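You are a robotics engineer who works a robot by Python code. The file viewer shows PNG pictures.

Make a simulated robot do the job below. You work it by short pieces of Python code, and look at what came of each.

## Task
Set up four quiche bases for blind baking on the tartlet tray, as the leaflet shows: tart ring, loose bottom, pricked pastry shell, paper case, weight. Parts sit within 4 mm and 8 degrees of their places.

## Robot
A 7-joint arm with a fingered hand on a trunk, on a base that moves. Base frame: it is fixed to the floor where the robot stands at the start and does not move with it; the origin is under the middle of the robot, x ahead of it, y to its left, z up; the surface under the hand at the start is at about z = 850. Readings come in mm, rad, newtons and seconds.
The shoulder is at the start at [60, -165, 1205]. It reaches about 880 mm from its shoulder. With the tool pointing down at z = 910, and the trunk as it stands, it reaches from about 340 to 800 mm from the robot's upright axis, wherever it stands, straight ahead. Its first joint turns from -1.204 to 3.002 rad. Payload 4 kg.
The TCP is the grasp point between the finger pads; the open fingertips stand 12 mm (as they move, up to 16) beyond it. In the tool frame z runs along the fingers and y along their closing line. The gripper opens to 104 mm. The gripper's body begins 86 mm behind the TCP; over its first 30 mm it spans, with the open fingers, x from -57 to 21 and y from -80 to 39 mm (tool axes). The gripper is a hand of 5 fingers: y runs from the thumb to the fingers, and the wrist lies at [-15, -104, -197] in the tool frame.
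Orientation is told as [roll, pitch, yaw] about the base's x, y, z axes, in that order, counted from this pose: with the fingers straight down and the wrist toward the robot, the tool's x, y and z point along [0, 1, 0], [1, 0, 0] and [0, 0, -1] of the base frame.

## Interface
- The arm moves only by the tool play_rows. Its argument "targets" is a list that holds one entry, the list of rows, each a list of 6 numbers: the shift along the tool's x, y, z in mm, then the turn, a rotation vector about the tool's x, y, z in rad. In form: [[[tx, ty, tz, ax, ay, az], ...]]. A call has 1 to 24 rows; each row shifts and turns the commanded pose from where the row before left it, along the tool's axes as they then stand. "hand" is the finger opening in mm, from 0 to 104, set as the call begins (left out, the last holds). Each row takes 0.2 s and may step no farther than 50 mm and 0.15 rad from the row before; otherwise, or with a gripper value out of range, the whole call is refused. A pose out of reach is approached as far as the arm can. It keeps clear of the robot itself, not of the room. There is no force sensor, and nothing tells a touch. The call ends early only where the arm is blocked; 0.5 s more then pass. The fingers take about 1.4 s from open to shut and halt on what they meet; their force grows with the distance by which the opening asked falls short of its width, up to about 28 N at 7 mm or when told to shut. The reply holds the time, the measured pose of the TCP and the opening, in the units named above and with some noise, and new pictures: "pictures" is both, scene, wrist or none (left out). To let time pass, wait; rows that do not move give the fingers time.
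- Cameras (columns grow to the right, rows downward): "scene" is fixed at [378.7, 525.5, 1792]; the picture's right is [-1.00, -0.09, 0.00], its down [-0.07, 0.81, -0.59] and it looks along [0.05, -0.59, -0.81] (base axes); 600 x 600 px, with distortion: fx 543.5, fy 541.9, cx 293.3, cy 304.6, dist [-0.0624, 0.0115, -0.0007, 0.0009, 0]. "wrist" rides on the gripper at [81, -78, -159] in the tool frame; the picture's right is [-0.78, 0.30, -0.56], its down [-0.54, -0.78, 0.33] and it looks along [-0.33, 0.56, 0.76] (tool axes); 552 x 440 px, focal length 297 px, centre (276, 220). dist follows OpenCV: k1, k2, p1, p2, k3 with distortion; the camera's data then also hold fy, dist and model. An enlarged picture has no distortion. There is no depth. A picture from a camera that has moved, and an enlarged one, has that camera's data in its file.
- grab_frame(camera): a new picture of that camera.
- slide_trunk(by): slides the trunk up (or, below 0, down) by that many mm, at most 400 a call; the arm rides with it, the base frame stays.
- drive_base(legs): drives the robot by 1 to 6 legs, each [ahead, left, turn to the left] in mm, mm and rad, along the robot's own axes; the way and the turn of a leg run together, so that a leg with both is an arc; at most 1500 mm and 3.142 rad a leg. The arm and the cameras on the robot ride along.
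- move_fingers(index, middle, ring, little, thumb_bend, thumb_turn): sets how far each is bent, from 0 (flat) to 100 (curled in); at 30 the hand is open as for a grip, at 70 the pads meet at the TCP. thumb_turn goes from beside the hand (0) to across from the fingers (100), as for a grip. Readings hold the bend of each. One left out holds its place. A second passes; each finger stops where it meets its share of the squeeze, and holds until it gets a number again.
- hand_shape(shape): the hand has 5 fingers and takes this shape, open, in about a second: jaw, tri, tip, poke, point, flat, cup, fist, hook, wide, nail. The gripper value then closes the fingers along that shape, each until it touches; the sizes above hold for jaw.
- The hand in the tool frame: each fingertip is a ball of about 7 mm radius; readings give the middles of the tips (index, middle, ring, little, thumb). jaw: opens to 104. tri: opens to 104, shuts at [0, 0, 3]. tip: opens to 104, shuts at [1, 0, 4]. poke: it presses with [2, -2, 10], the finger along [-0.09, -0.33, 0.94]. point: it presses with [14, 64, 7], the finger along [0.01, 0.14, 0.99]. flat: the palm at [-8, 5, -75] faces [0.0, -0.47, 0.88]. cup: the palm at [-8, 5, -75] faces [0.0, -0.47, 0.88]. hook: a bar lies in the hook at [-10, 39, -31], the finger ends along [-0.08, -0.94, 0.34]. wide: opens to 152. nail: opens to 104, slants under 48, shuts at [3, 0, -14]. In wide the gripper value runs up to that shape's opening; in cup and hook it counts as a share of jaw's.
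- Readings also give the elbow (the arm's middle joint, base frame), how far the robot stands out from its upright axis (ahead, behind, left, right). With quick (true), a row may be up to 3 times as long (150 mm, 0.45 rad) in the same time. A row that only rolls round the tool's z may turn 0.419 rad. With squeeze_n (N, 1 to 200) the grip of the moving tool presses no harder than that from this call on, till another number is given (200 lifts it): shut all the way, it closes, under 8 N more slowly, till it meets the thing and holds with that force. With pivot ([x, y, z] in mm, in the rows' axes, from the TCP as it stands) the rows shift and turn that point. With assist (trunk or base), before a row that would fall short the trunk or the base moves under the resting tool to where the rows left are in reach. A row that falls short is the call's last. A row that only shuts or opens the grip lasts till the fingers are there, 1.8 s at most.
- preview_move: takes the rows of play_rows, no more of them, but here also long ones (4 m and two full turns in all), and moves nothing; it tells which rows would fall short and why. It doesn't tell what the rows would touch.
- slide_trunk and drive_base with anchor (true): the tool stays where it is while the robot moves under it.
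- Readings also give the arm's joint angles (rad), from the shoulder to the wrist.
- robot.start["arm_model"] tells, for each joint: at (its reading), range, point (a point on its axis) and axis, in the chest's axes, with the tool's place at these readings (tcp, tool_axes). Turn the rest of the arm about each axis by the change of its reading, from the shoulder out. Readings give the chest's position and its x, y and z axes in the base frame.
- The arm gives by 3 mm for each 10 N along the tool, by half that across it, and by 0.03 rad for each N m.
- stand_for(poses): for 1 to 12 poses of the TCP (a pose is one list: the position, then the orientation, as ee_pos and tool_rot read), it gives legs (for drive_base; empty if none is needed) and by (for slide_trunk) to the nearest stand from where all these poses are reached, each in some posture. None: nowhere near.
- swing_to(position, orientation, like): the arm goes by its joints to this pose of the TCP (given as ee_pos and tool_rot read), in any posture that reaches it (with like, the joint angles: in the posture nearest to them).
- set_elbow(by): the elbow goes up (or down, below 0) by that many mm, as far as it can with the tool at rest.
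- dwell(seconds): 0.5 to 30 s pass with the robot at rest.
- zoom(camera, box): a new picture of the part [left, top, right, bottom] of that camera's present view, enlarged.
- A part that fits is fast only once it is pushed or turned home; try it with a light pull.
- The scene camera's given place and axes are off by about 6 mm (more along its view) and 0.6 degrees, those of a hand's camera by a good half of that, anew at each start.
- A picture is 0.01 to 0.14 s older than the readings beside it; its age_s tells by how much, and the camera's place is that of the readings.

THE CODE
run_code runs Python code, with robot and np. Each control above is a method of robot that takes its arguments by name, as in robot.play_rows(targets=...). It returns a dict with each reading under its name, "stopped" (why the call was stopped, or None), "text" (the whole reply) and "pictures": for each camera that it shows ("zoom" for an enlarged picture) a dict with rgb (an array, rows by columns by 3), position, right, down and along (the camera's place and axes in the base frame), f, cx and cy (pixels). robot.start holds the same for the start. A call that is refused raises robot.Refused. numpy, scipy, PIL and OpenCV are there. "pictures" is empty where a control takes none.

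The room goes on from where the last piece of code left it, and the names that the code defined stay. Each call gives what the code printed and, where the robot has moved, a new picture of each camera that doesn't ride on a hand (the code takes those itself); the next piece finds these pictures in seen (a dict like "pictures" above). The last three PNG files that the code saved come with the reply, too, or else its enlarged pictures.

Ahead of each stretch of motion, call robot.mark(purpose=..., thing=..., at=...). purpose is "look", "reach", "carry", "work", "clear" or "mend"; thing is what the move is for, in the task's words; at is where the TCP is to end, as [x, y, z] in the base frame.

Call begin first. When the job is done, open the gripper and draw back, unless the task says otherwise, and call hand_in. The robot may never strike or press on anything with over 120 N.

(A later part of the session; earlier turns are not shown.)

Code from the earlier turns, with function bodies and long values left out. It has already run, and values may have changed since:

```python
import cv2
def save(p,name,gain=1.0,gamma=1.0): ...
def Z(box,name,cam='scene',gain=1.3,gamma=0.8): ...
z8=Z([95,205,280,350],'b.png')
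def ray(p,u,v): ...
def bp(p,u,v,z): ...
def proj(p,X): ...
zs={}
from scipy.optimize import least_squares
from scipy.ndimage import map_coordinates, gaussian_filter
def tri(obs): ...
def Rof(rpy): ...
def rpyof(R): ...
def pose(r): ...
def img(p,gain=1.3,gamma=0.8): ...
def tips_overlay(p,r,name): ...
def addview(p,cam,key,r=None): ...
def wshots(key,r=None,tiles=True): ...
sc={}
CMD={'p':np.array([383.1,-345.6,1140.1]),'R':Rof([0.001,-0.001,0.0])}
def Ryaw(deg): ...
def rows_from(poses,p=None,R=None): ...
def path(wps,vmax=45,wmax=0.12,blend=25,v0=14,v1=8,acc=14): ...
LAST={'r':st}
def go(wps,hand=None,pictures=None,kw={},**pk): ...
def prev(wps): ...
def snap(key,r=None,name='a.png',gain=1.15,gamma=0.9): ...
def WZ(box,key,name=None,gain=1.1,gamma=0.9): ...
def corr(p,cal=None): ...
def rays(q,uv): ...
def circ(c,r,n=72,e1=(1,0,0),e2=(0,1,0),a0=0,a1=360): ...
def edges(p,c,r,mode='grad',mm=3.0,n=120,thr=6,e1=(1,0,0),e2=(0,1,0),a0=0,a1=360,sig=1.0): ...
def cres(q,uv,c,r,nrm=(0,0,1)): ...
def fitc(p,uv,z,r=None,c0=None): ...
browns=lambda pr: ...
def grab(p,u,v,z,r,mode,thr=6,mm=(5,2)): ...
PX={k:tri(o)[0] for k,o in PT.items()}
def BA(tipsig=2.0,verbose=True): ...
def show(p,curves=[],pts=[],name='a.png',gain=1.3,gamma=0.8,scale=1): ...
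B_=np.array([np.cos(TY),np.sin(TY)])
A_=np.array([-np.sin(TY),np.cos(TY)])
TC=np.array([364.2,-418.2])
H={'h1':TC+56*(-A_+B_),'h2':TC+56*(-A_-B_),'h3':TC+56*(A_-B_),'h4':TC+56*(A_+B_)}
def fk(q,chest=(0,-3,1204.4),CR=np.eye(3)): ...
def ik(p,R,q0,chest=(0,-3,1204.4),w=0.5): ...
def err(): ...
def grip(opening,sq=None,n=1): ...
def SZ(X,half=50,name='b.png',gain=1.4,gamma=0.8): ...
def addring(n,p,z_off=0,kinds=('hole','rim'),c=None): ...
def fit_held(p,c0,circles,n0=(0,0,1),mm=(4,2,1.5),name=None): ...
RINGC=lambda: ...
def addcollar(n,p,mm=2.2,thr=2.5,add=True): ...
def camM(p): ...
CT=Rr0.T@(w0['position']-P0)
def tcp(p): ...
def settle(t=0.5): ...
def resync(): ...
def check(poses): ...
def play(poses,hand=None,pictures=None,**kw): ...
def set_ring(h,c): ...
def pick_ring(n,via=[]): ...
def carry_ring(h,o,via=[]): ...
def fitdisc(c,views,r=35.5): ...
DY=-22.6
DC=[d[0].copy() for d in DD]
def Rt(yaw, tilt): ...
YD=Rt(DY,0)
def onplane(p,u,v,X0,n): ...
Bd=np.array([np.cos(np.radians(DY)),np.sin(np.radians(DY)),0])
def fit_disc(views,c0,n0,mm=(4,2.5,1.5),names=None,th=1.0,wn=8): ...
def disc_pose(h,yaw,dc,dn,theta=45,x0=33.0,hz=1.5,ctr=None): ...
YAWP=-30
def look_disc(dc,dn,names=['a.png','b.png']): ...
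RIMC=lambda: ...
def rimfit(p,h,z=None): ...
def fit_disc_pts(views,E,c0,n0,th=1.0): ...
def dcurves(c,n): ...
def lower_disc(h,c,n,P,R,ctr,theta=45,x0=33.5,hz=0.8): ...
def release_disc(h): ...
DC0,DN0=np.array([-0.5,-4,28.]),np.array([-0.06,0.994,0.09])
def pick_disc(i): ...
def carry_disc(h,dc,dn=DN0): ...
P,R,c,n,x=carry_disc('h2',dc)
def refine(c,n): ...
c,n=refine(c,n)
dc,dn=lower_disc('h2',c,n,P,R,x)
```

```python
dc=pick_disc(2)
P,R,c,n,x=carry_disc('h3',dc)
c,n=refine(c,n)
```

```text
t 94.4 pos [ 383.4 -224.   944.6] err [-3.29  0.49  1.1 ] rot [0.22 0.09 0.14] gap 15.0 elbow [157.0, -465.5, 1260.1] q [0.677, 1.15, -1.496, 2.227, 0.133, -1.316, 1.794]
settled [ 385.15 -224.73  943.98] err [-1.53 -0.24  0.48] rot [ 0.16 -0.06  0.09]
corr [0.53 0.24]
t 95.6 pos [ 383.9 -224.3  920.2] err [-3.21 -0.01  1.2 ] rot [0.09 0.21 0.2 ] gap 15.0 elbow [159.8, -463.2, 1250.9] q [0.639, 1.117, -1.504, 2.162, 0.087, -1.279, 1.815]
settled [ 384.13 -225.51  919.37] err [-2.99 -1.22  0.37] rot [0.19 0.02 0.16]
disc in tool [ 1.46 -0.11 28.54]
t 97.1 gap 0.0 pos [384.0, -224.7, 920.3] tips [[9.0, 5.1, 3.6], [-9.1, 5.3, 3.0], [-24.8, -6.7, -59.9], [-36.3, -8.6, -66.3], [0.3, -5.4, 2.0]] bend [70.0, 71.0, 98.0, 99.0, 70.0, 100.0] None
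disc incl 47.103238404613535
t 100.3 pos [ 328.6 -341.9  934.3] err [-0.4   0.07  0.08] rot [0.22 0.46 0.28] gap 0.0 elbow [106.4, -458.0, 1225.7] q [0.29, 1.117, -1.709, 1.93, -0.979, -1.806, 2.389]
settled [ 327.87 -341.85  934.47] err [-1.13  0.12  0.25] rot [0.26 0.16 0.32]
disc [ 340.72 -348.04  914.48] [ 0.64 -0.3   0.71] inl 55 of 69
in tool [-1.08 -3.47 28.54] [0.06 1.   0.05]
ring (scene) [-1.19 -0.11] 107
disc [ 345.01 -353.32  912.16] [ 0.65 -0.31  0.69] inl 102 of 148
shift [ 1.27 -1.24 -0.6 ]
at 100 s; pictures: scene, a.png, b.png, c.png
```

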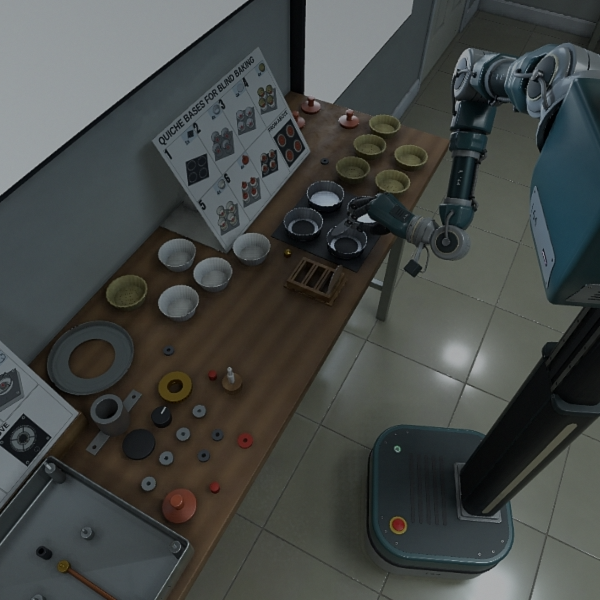

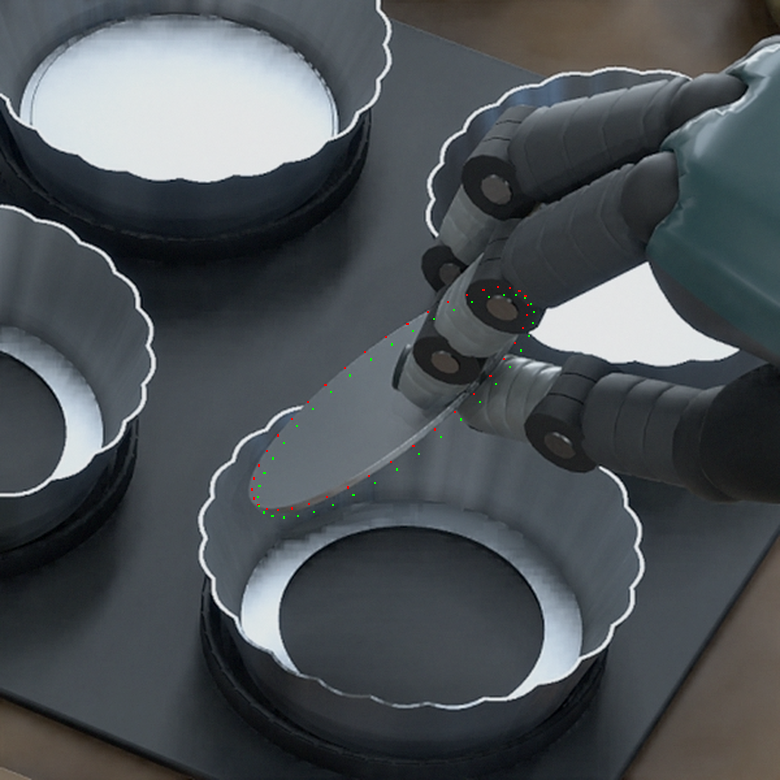

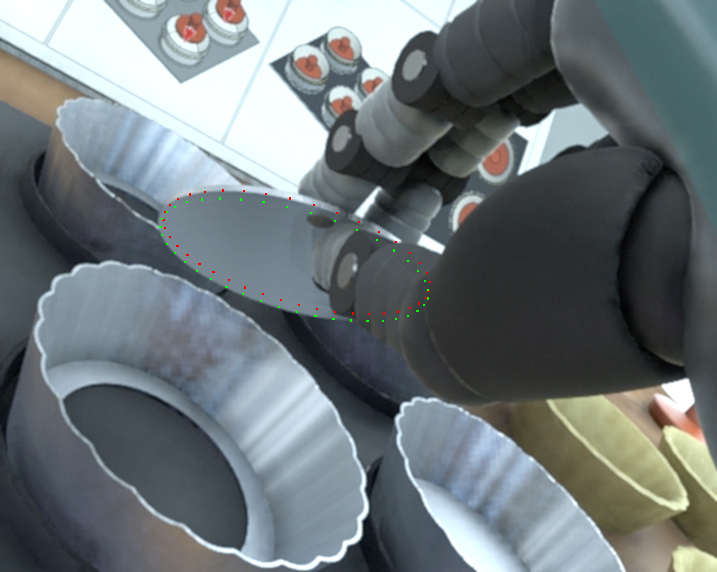

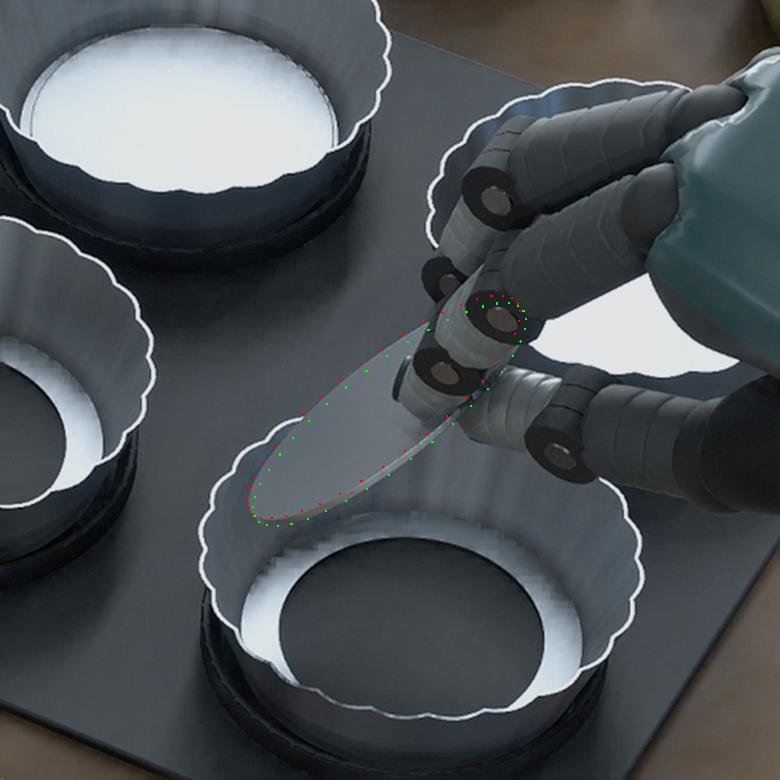

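```python
dc,dn=lower_disc('h3',c,n,P,R,x)
settle(0.3)
ps=release_disc('h3')
dc=pick_disc(3)
P,R,c,n,x=carry_disc('h4',dc)
c,n=refine(c,n)
SZ([*TC,880],half=70,name='a.png');
```

```text
edge now [ 366.25 -363.51  887.65] to [ 365.25 -359.49  855.9 ] incl 46.146100629190926 -> 45.0 tcp [ 326.03 -337.43  901.84]
t 101.6 pos [ 325.6 -337.9  902.7] err [-1.56 -0.36  1.11] rot [-0.05  0.54  0.23] gap 0.0 elbow [105.7, -444.8, 1200.6] q [0.257, 1.03, -1.7, 1.798, -0.99, -1.812, 2.433]
settled [ 324.72 -338.81  900.59] err [-2.44 -1.27 -0.99] rot [0.12 0.41 0.25]
t 103.1 gap 15.0 pos [325.0, -337.2, 902.3] tips [[8.4, 14.6, 3.6], [-8.4, 14.6, 3.5], [-25.1, -6.9, -58.0], [-36.9, -7.7, -63.4], [0.7, -15.2, 3.1]] bend [65.0, 65.0, 97.0, 97.0, 64.0, 100.0] None
t 105.7 pos [ 297.7 -320.8  947.5] err [-1.72  0.78  0.91] rot [0.16 0.22 0.34] gap 15.0 elbow [79.3, -462.2, 1214.6] q [0.129, 1.1, -1.6, 1.988, -1.094, -1.871, 2.318]
settled [ 297.31 -321.42  947.17] err [-2.11  0.16  0.58] rot [0.14 0.01 0.39]
t 108.3 pos [ 356.3 -212.7  943.3] err [-2.88 -0.15 -0.2 ] rot [0.09 0.21 0.25] gap 15.1 elbow [135.7, -465.1, 1242.3] q [0.459, 1.134, -1.332, 2.281, 0.045, -1.374, 1.763]
settled [ 356.48 -214.79  943.06] err [-2.7  -2.24 -0.44] rot [0.12 0.06 0.29]
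corr [1.7  2.24]
t 109.5 pos [ 358.8 -210.8  919.5] err [-1.74 -0.04  0.5 ] rot [-0.02  0.26  0.25] gap 15.1 elbow [137.4, -460.0, 1230.3] q [0.433, 1.093, -1.342, 2.215, 0.003, -1.346, 1.775]
settled [ 359.33 -210.68  919.08] err [-1.21  0.09  0.08] rot [-0.03  0.01  0.36]
disc in tool [-2.15 -1.56 28.17]
t 111.0 gap 0.0 pos [358.9, -210.8, 919.2] tips [[9.4, 4.7, 3.9], [-9.3, 4.9, 1.7], [-25.2, -7.2, -59.7], [-36.6, -7.8, -65.6], [-0.4, -7.6, 2.5]] bend [70.0, 71.0, 98.0, 99.0, 69.0, 100.0] None
disc incl 47.103238404613535
t 114.3 pos [ 431.6 -384.5  935.3] err [-1.63  0.36  1.32] rot [0.08 0.6  0.29] gap 0.0 elbow [109.9, -463.6, 1227.6] q [0.283, 1.124, -1.396, 1.777, -0.899, -1.473, 2.34]
settled [ 433.1  -385.92  935.36] err [-0.13 -1.07  1.38] rot [0.07 0.28 0.37]
disc [ 445.   -395.48  914.14] [ 0.71 -0.26  0.65] inl 31 of 36
in tool [-3.64 -4.55 28.17] [0.13 0.99 0.11]
ring (scene) [ 0.59 -0.57] 107
disc [ 445.99 -397.26  913.29] [ 0.72 -0.24  0.65] inl 94 of 137
shift [-0.8   0.68  0.18]
at 114 s; pictures: scene, b.png, c.png, a.png
```

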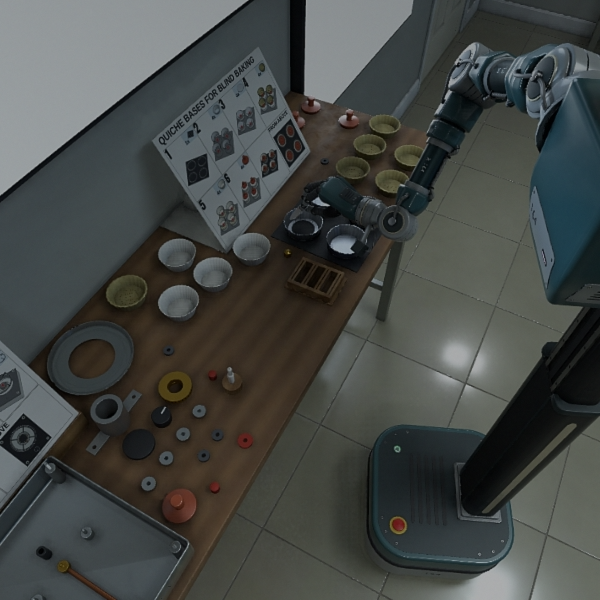

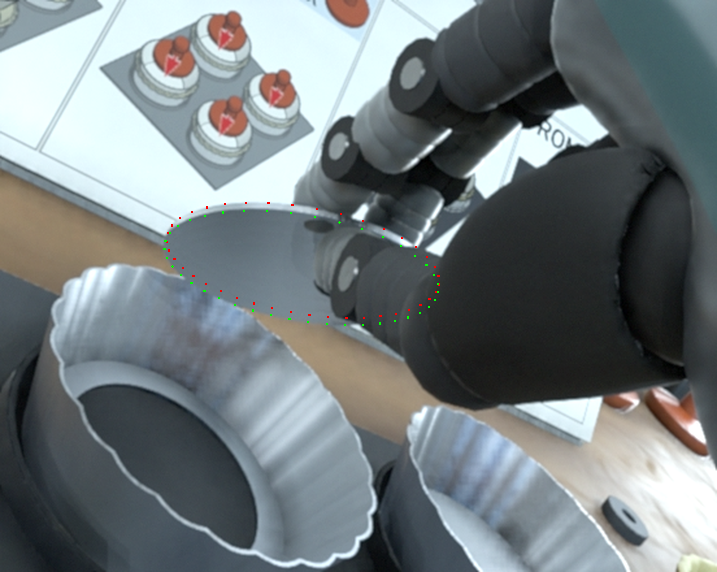

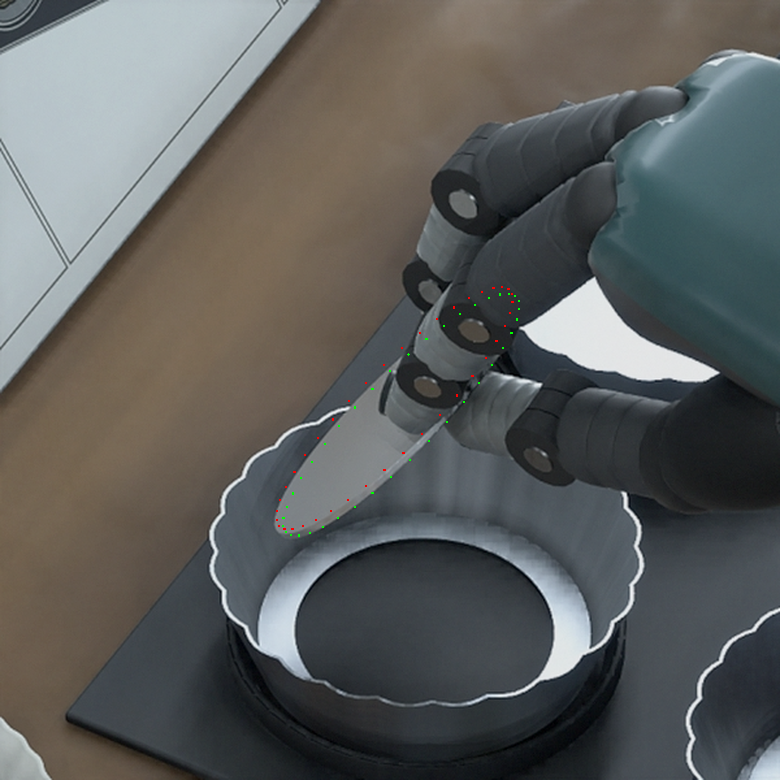

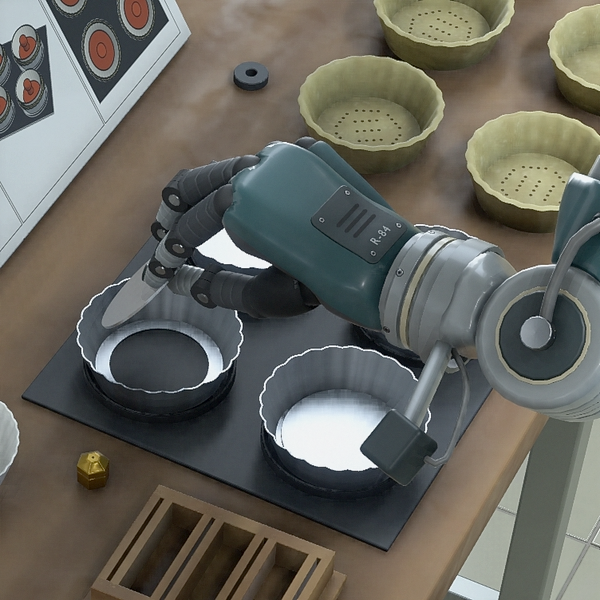

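```python
dc,dn=lower_disc('h4',c,n,P,R,x)
settle(0.3)
ps=release_disc('h4')
sc['shF']=SZ([265,-640,865],half=55,name='c.png')
```

```text
edge now [ 466.88 -404.28  887.39] to [ 470.76 -402.    855.9 ] incl 49.61092454471112 -> 45.0 tcp [ 433.44 -382.46  900.67]
t 116.3 pos [ 431.6 -381.5  899.9] err [-1.97 -0.11  0.61] rot [0.33 0.5  0.2 ] gap 0.0 elbow [111.5, -442.3, 1193.2] q [0.25, 1.002, -1.403, 1.587, -1.0, -1.513, 2.442]
settled [ 433.02 -382.15  899.65] err [-0.54 -0.76  0.36] rot [0.34 0.28 0.44]
t 117.8 gap 14.7 pos [431.5, -381.2, 900.0] tips [[8.2, 14.4, 3.7], [-7.7, 14.0, 4.0], [-25.1, -6.7, -56.8], [-36.9, -6.5, -64.2], [-0.6, -16.8, 3.3]] bend [64.0, 65.0, 96.0, 97.0, 64.0, 100.0] None
t 119.9 pos [ 403.8 -365.   945.5] err [-1.85  0.75  1.21] rot [0.33 0.5  0.2 ] gap 14.4 elbow [98.2, -460.9, 1220.0] q [0.227, 1.105, -1.421, 1.819, -0.998, -1.614, 2.354]
settled [ 404.28 -367.07  946.11] err [-1.37 -1.32  1.82] rot [0.31 0.3  0.4 ]
at 120 s; pictures: scene, b.png, a.png, c.png
```

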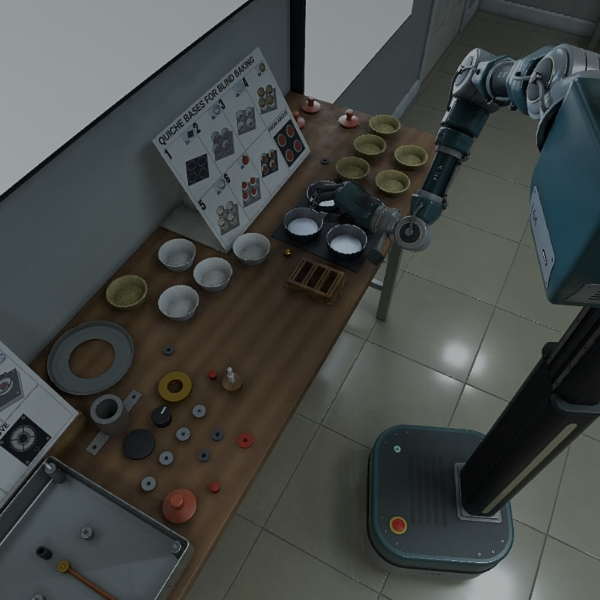

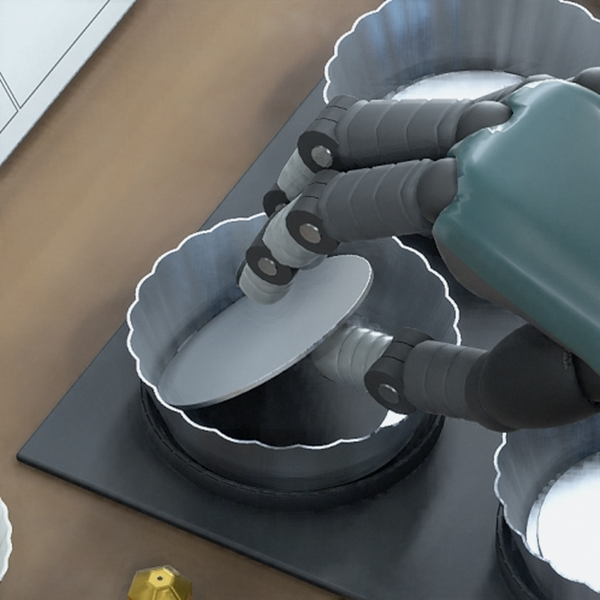

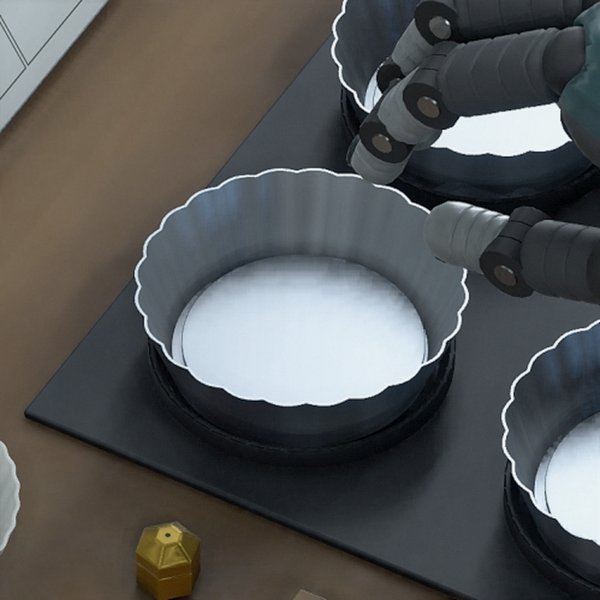

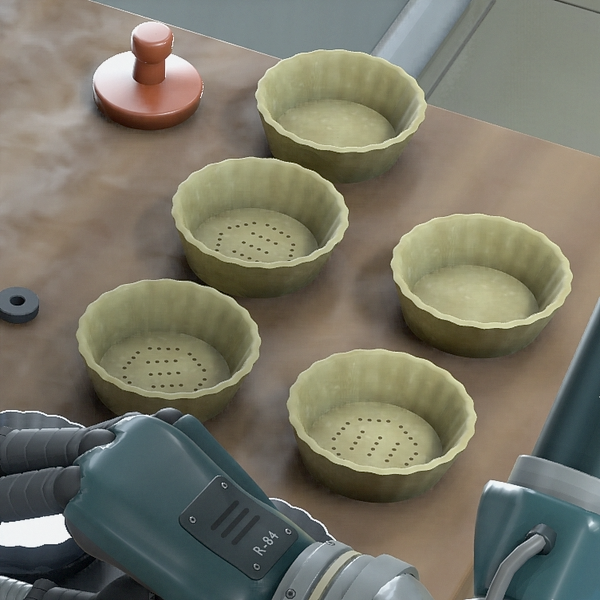

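```python
p=sc['shF']; q=corr(p)
SH={}
for n,(u,v),(pu,pv) in [('s1',(169,338),(163,370)),('s2',(261,212),(254,242)),('s3',(381,411),(377,443)),('u1',(482,270),None or (476,300)),('u2',(341,101),(335,130))]:
    c=bp(q,u,v,876); rr=42
    for mm in (4,2.5):
        e=edges(p,c,rr,'ridge',mm,thr=2,sig=1.5); x,res=fitc(p,e,876,c0=c); c=np.r_[x[:2],876]; rr=x[2]
    SH[n]=x[:2]; print(n,x,(res<1).sum(),'floor',bp(q,pu,pv,853))
cv=[]
for n in SH: cv+=[circ([*SH[n],876],43,40),circ([*SH[n],850],34,40)]
show(p,cv,name='a.png',scale=1.7)
p2=sc['shellN']; c=bp(corr(z8),105,343,876)
for mm in (5,2.5):
    e=edges(p2,c,42,'ridge',mm,thr=2,sig=1.5); x,res=fitc(p2,e,876,c0=c); c=np.r_[x[:2],876]
SH['s4']=x[:2]; print('s4',x,(res<1).sum())
show(p2,[circ(c,43,40),circ([*c[:2],850],34,40)],name='b.png',scale=1.5)
show(zs['w_cases'],[circ(c,43,40),circ([*c[:2],850],34,40)],name='c.png',scale=2,gain=1)
```

```text
s1 [ 327.9  -602.76   41.71] 117 floor [ 328.81 -606.18  853.  ]
s2 [ 285.04 -703.72   41.66] 112 floor [ 285.74 -709.14  853.  ]
s3 [ 226.5  -559.77   41.82] 107 floor [ 225.48 -563.16  853.  ]
u1 [ 176.09 -668.31   41.83] 106 floor [ 174.88 -674.03  853.  ]
u2 [ 244.27 -800.51   41.83] 112 floor [ 244.31 -806.53  853.  ]
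s4 [ 797.71 -151.99   42.07] 57
at 120 s; pictures: a.png, b.png, c.png
```

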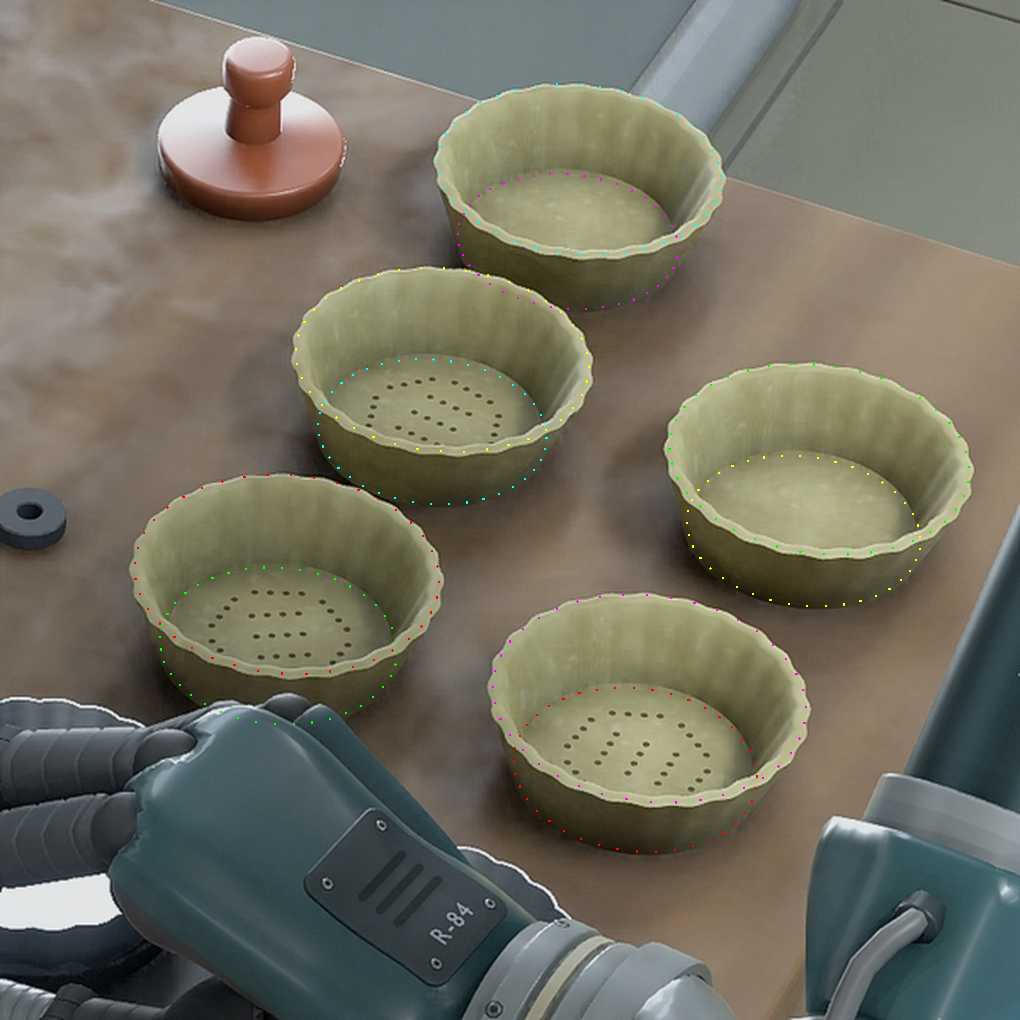

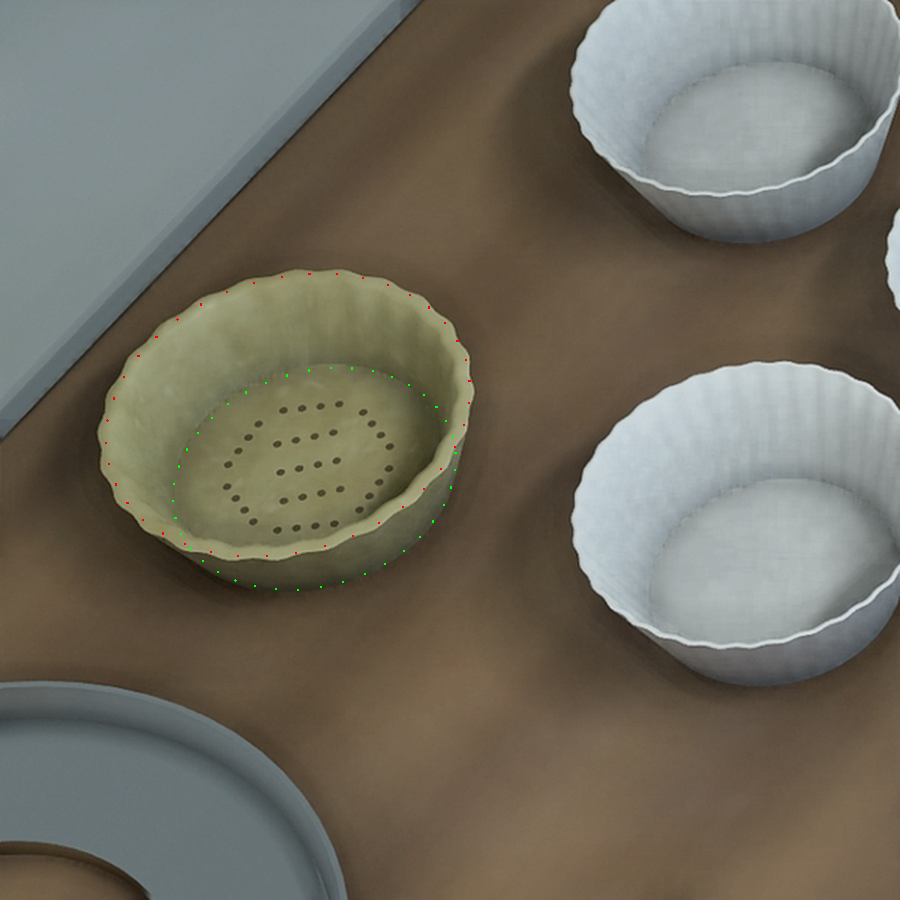

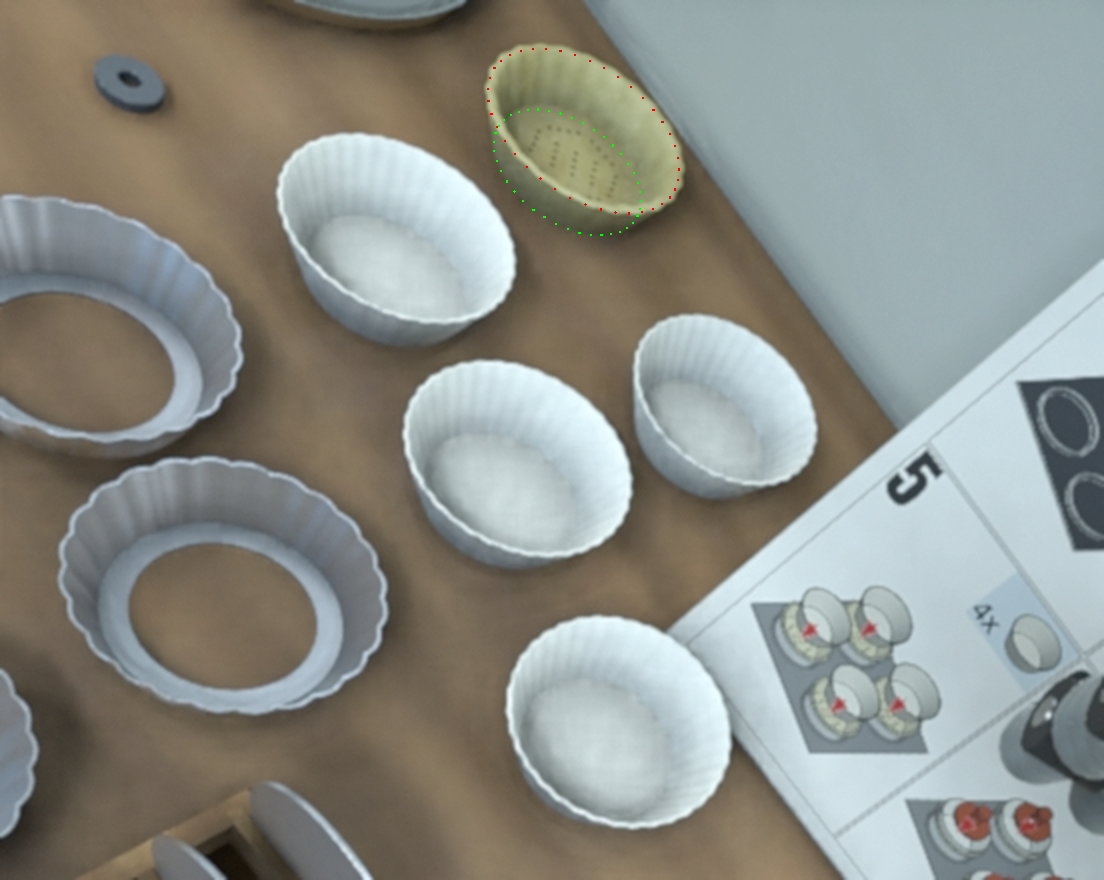

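```python
q8=corr(z8)
for u,v in [(0,352),(100,250),(213,135)]: X=bp(q8,u,v,850); print('back edge',X,X[:2]@A_,X[:2]@B_)
print('s4 ab',SH['s4']@A_,SH['s4']@B_)
YS=Ryaw(-69)
robot.mark(purpose='reach',thing='pricked pastry shell',at=[*SH['s1'],875])
go([([370,-480,965],Rt(-50,22)),([*SH['s1'],945],YS),([*SH['s1'],910],YS)],hand=104,kw={'squeeze_n':15},blend=35,v1=5)
P,R=settle(0.6); print(LAST['r']['fingertips'])
pw=WZ([130,180,390,387],'w4')
show(pw,[circ([*SH['s1'],876],43,60),circ([*SH['s1'],853],32,60)],name='a.png',scale=1.7,gain=1)
snap('w4',name='b.png');
```

```text
back edge [ 878.92 -156.94  850.  ] 217.89740263411082 865.8209270072466
back edge [ 836.69 -252.79  850.  ] 113.16107450913631 866.690016679976
back edge [ 784.   -371.99  850.  ] -17.15931353520305 867.6047681546363
s4 ab 189.0532414373193 789.746705249035
t 123.2 pos [ 325.5 -602.8  911.5] err [-2.4  -0.04  1.5 ] rot [0.03 0.07 0.19] gap 96.2 elbow [77.4, -504.1, 1361.8] q [0.284, 1.546, -1.185, 1.604, 0.487, -0.756, 2.075]
settled [ 325.77 -604.43  910.75] err [-2.13 -1.67  0.75] rot [-0.16  0.03  0.17]
[[9.2, 59.9, 2.5], [-7.9, 59.0, 3.8], [-24.5, -6.2, -55.0], [-35.4, -8.8, -62.7], [-0.5, -59.5, 1.9]]
at 125 s; pictures: scene, a.png, b.png
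```

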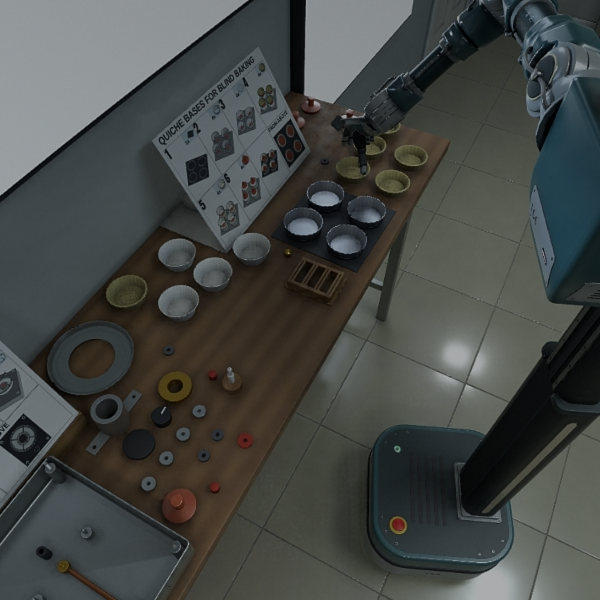

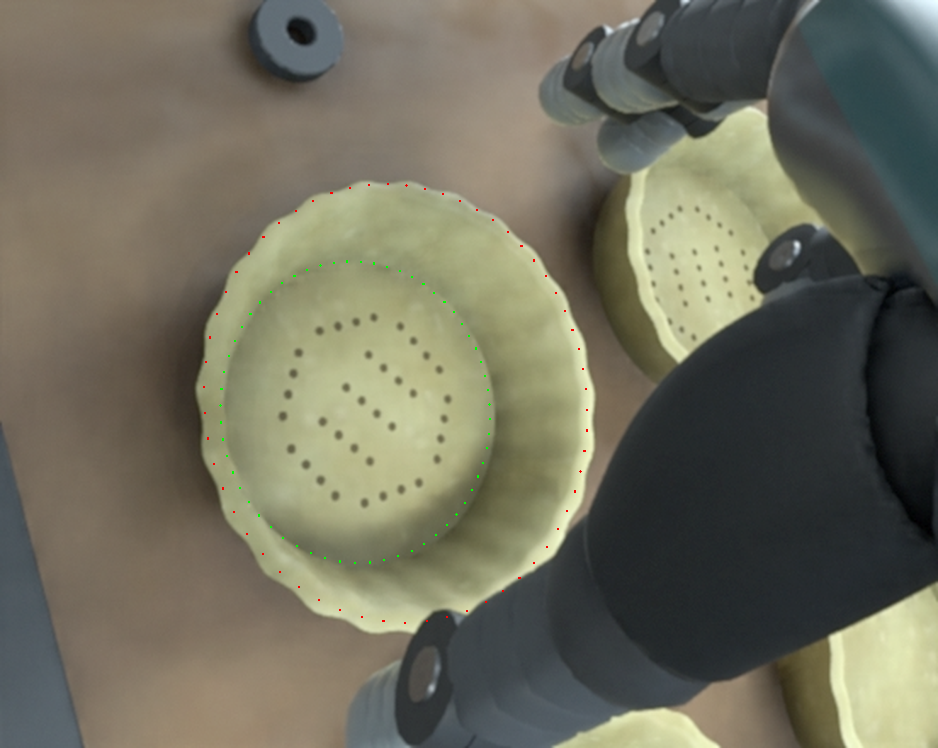

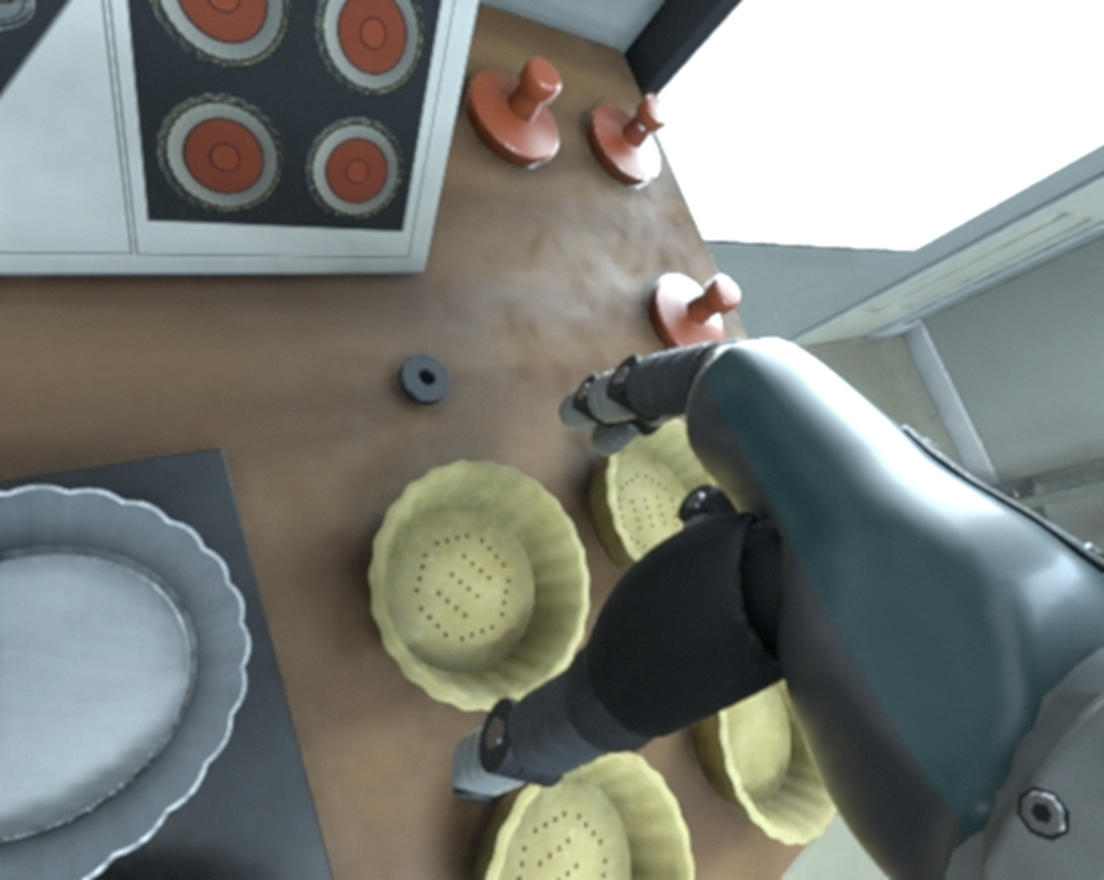

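```python
def joint_circle(views,c,r,mode='ridge',mm=(3,2),thr=2,sig=1.5,fixr=False):
    c=np.array(c,float)
    for m in mm:
        E=[edges(p,c,r,mode,m,thr=thr,sig=sig) for p in views]
        f=lambda x: np.concatenate([cres(corr(p),e,x[:3],r if fixr else x[3]) for p,e in zip(views,E)]+[[0.01*(x[3]-r)]])
        o=least_squares(f,np.r_[c,r],loss='cauchy',f_scale=0.6); c=o.x[:3]; r=r if fixr else o.x[3]
    print(c,r,[len(e) for e in E]); return c,r
green=lambda pr: -(pr[:,1]-pr[:,0]*0.9)   # falls from pastry to wood
c,rr=joint_circle([sc['shF'],pw],[*SH['s1'],876],42)
c_o,r_o=joint_circle([pw],[*SH['s1'],876],44,mode='grad',thr=10,fixr=False)
print('washer',tri([(corr(pw),300/1.7,31/1.7),(corr(sc['far']),238,514)]),PX['wD'])
wW=WZ([210,10,390,190],'w4','a.png')
```

```text
[ 327.67 -604.23  874.97] 41.9108671673085 [119, 79]
[ 376.34 -503.74 1067.84] 0.10180218832389447 [0]
washer (array([ 402.52, -649.82,  854.44]), [0.1, 0.1]) [ 402.71 -648.04  855.94]
at 127 s; pictures: a.png
```

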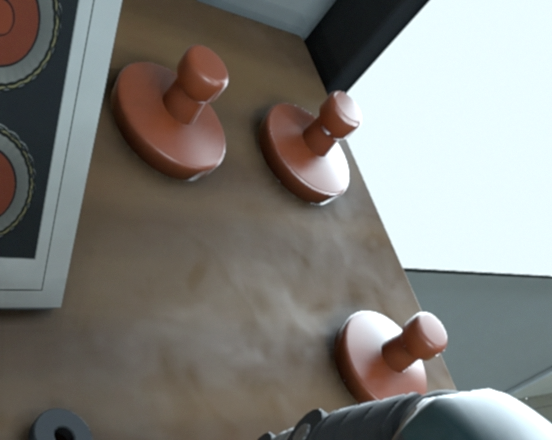

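```python
SHZ=876.4
def avgerr(P):
    return (P+pose(LAST['r'])[0])/2-CMD['p']
def descend_grip(c,z,Rg,P,opening,sq,name='c.png'):
    e=avgerr(P); t=np.r_[c,z]-e
    go([(t+[0,0,14],Rg),(t,Rg)],vmax=14,v0=8,v1=4,acc=5,blend=6)
    P,R=settle(0.2); Pm=(P+pose(LAST['r'])[0])/2; print('off',R.T@(np.r_[c,z]-Pm))
    r=grip(opening,sq=sq)
    if name: WZ([150,180,390,395],'x',name)
    return Pm
def rim_in_view(p,c,r,mm=(3,2),thr=2,sig=1.5):
    c=np.array(c,float)
    for m in mm:
        e=edges(p,c,r,'ridge',m,thr=thr,sig=sig); x,res=fitc(p,e,c[2],r=r,c0=c); c[:2]=x
    return c,int((res<1).sum())
def carry_cup(thing,h,Rg,dz,rr,zc,zh,via=[],ctr=None):
    """dz: rim above the TCP; zc: travel height; zh: hover height"""
    ctr=H[h] if ctr is None else ctr
    a=CMD['p'].copy(); R1=CMD['R'].copy(); robot.mark(purpose='carry',thing=thing,at=[*ctr,zh-20])
    t=ctr+[1.5,0.5]
    go([([a[0],a[1],zc],R1)]+via+[([*t,zc],Rg),([*t,zh],Rg)],blend=22,v0=7,v1=5,acc=11)
    P,R=settle(0.6); Pm=(P+pose(LAST['r'])[0])/2
    pw=WZ([150,180,390,395],'x'); c,k=rim_in_view(pw,P+[0,0,dz],rr); o=c-P
    ps=SZ(c-[0,0,10],half=35,name=None); cs,ks=rim_in_view(ps,Pm+o,rr)
    print('rim off TCP',o,k,'to place: wrist',(Pm+o)[:2]-ctr,'scene',cs[:2]-ctr,ks)
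    show(pw,[circ(c,rr,50)],name='a.png',gain=1,scale=1.2); show(ps,[circ(cs,rr,50)],name='b.png',scale=1.2)
    return Pm,o,cs
Pg=descend_grip(SH['s1'],875,YS,P,70,5)
RC={'h1':H['h1']+[-0.6,0.1],'h2':H['h2']+[0.5,0.2],'h3':H['h3']+[-1.3,-0.2],'h4':H['h4']+[0.5,-0.7]}
Pm,o,cs=carry_cup('pricked pastry shell','h1',YS,SHZ-Pg[2],41.9,930,913,ctr=RC['h1'])
```

```text
t 130.0 pos [ 328.7 -602.6  874.2] err [-1.47 -0.7   0.32] rot [0.03 0.07 0.19] gap 96.2 elbow [83.7, -499.3, 1331.9] q [0.267, 1.452, -1.189, 1.506, 0.433, -0.738, 2.1]
settled [ 327.74 -602.19  875.33] err [-2.42 -0.29  1.46] rot [-0.11  0.01  0.18]
off [-0.43  0.22 -0.23]
t 131.5 gap 83.4 pos [328.7, -602.6, 874.2] tips [[9.2, 49.7, 3.9], [-8.7, 49.3, 4.3], [-24.2, -7.1, -58.8], [-36.3, -7.5, -66.0], [-0.1, -47.8, 3.1]] bend [38.0, 38.0, 98.0, 99.0, 38.0, 99.0] None
t 133.6 pos [ 390.5 -491.7  914.4] err [-2.96  0.59  1.4 ] rot [0.03 0.07 0.19] gap 83.3 elbow [106.5, -495.8, 1309.1] q [0.466, 1.37, -1.178, 1.763, 0.471, -1.138, 2.054]
settled [ 392.82 -493.09  913.64] err [-0.63 -0.8   0.64] rot [-0.11  0.03  0.19]
rim off TCP [ 1.1  -2.17  1.63] 27 to place: wrist [ 0.8  -1.77] scene [ 1.22 -3.11] 33
at 134 s; pictures: scene, c.png, a.png, b.png
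```

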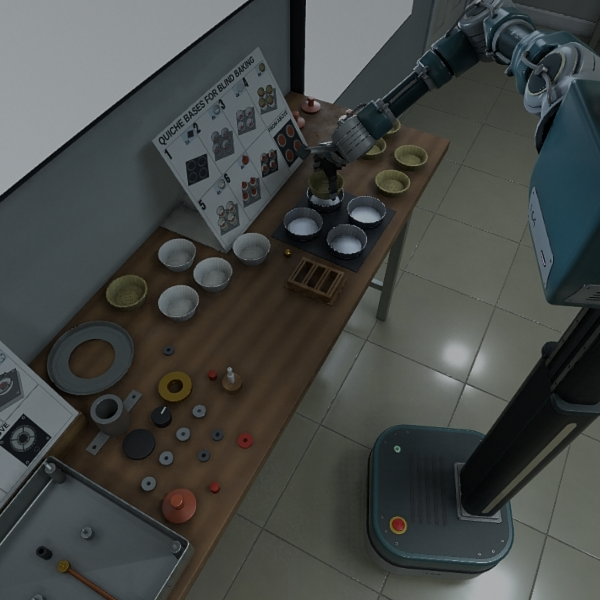

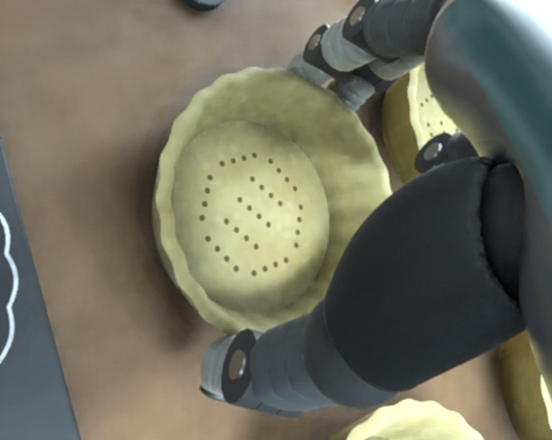

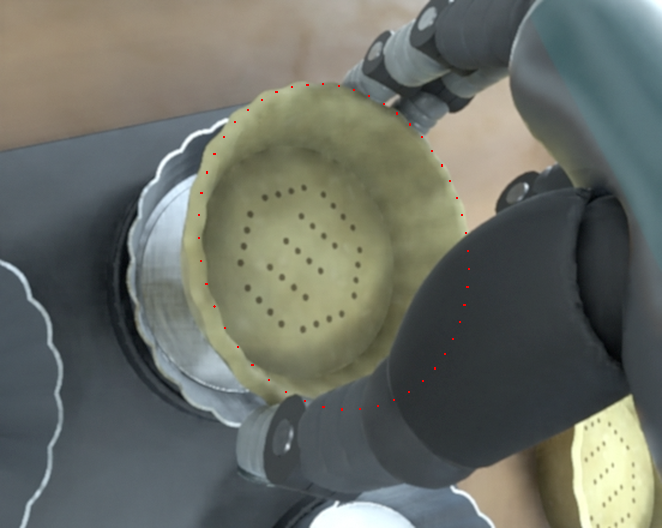

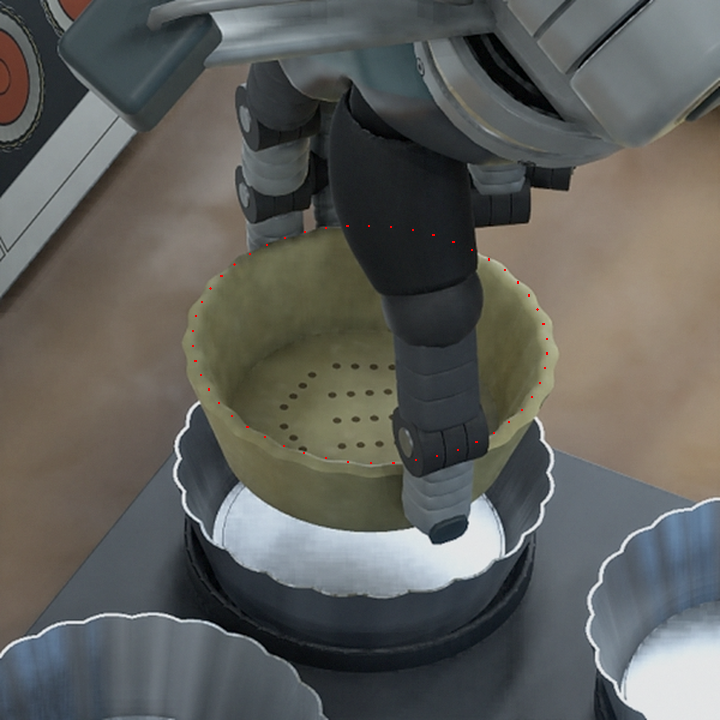

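```python
def pricks(p,c,rad=27):
    q=corr(p); m=np.zeros(p['rgb'].shape[:2],np.uint8); cv2.fillPoly(m,[proj(q,circ(c,rad,40)).astype(np.int32)],1)
    g=p['rgb'].astype(float).mean(2); d=cv2.medianBlur(g.astype(np.uint8),15).astype(float)-gaussian_filter(g,0.7)
    bw=((d>0.18*np.median(g[m>0]))&(m>0)).astype(np.uint8); k,lab,stt,cen=cv2.connectedComponentsWithStats(bw)
    uv=np.array([cen[i]+0.5 for i in range(1,k) if 3<=stt[i,4]<70]); dd=rays(q,uv); X=q['position']+dd*((c[2]-q['position'][2])/dd[:,2])[:,None]
    (x,y),rr=cv2.minEnclosingCircle(X[:,:2].astype(np.float32)); print('pricks',len(X),X.mean(0),x,y,rr); return X.mean(0),len(X)
def in_hand_xy():
    T=np.array(LAST['r']['fingertips']); T=T[[0,1,4],:2]
    A=2*(T[1:]-T[0]); b=(T[1:]**2).sum(1)-(T[0]**2).sum(); return np.array([0,np.linalg.solve(A,b)[1]])
P,R=settle(0.0); pw=WZ([150,180,390,395],'x'); cf,k=pricks(pw,P+[0,0,1.6-23.4]); print('floor off TCP',cf-P, in_hand_xy())
def set_cup(thing,ctr,Pm,oxy,z,Rg,open_to=100):
    t=CMD['p']+np.r_[ctr-(Pm[:2]+oxy),z-Pm[2]]
    go([(t+[0,0,10],Rg),(t,Rg)],vmax=11,v0=7,v1=3,acc=4,blend=5)
    P,R=settle(0.3); SZ([*ctr,880],half=35,name='a.png')
    robot.mark(purpose='clear',thing=thing,at=[*ctr,930])
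    grip(open_to)
    return SZ([*ctr,880],half=35,name='b.png'),WZ([150,180,390,395],'x','c.png')
ps,pw=set_cup('pricked pastry shell',RC['h1'],Pm,(cf-P)[:2] if k>=34 else np.array([0.5,-1.2]),890,YS)
```

```text
settled [ 392.82 -493.09  913.64] err [-0.63 -0.8   0.64] rot [-0.11  0.03  0.19]
pricks 36 [ 392.77 -494.31  891.84] 392.74786376953125 -494.34454345703125 20.06597137451172
floor off TCP [ -0.05  -1.22 -21.8 ] [0.   0.63]
t 134.8 pos [ 390.9 -492.3  890.7] err [-2.9  -0.84  1.72] rot [0.03 0.07 0.19] gap 83.3 elbow [108.5, -488.4, 1292.3] q [0.442, 1.321, -1.189, 1.702, 0.433, -1.108, 2.077]
settled [ 390.68 -492.7   890.42] err [-3.12 -1.24  1.44] rot [-0.06  0.1   0.12]
t 136.3 gap 97.7 pos [391.0, -492.1, 890.9] tips [[9.0, 56.7, 2.3], [-7.6, 56.7, 4.2], [-24.6, -8.1, -57.1], [-37.2, -7.0, -62.7], [-0.6, -57.2, 2.5]] bend [32.0, 31.0, 96.0, 97.0, 31.0, 97.0] None
at 136 s; pictures: scene, a.png, b.png, c.png
```

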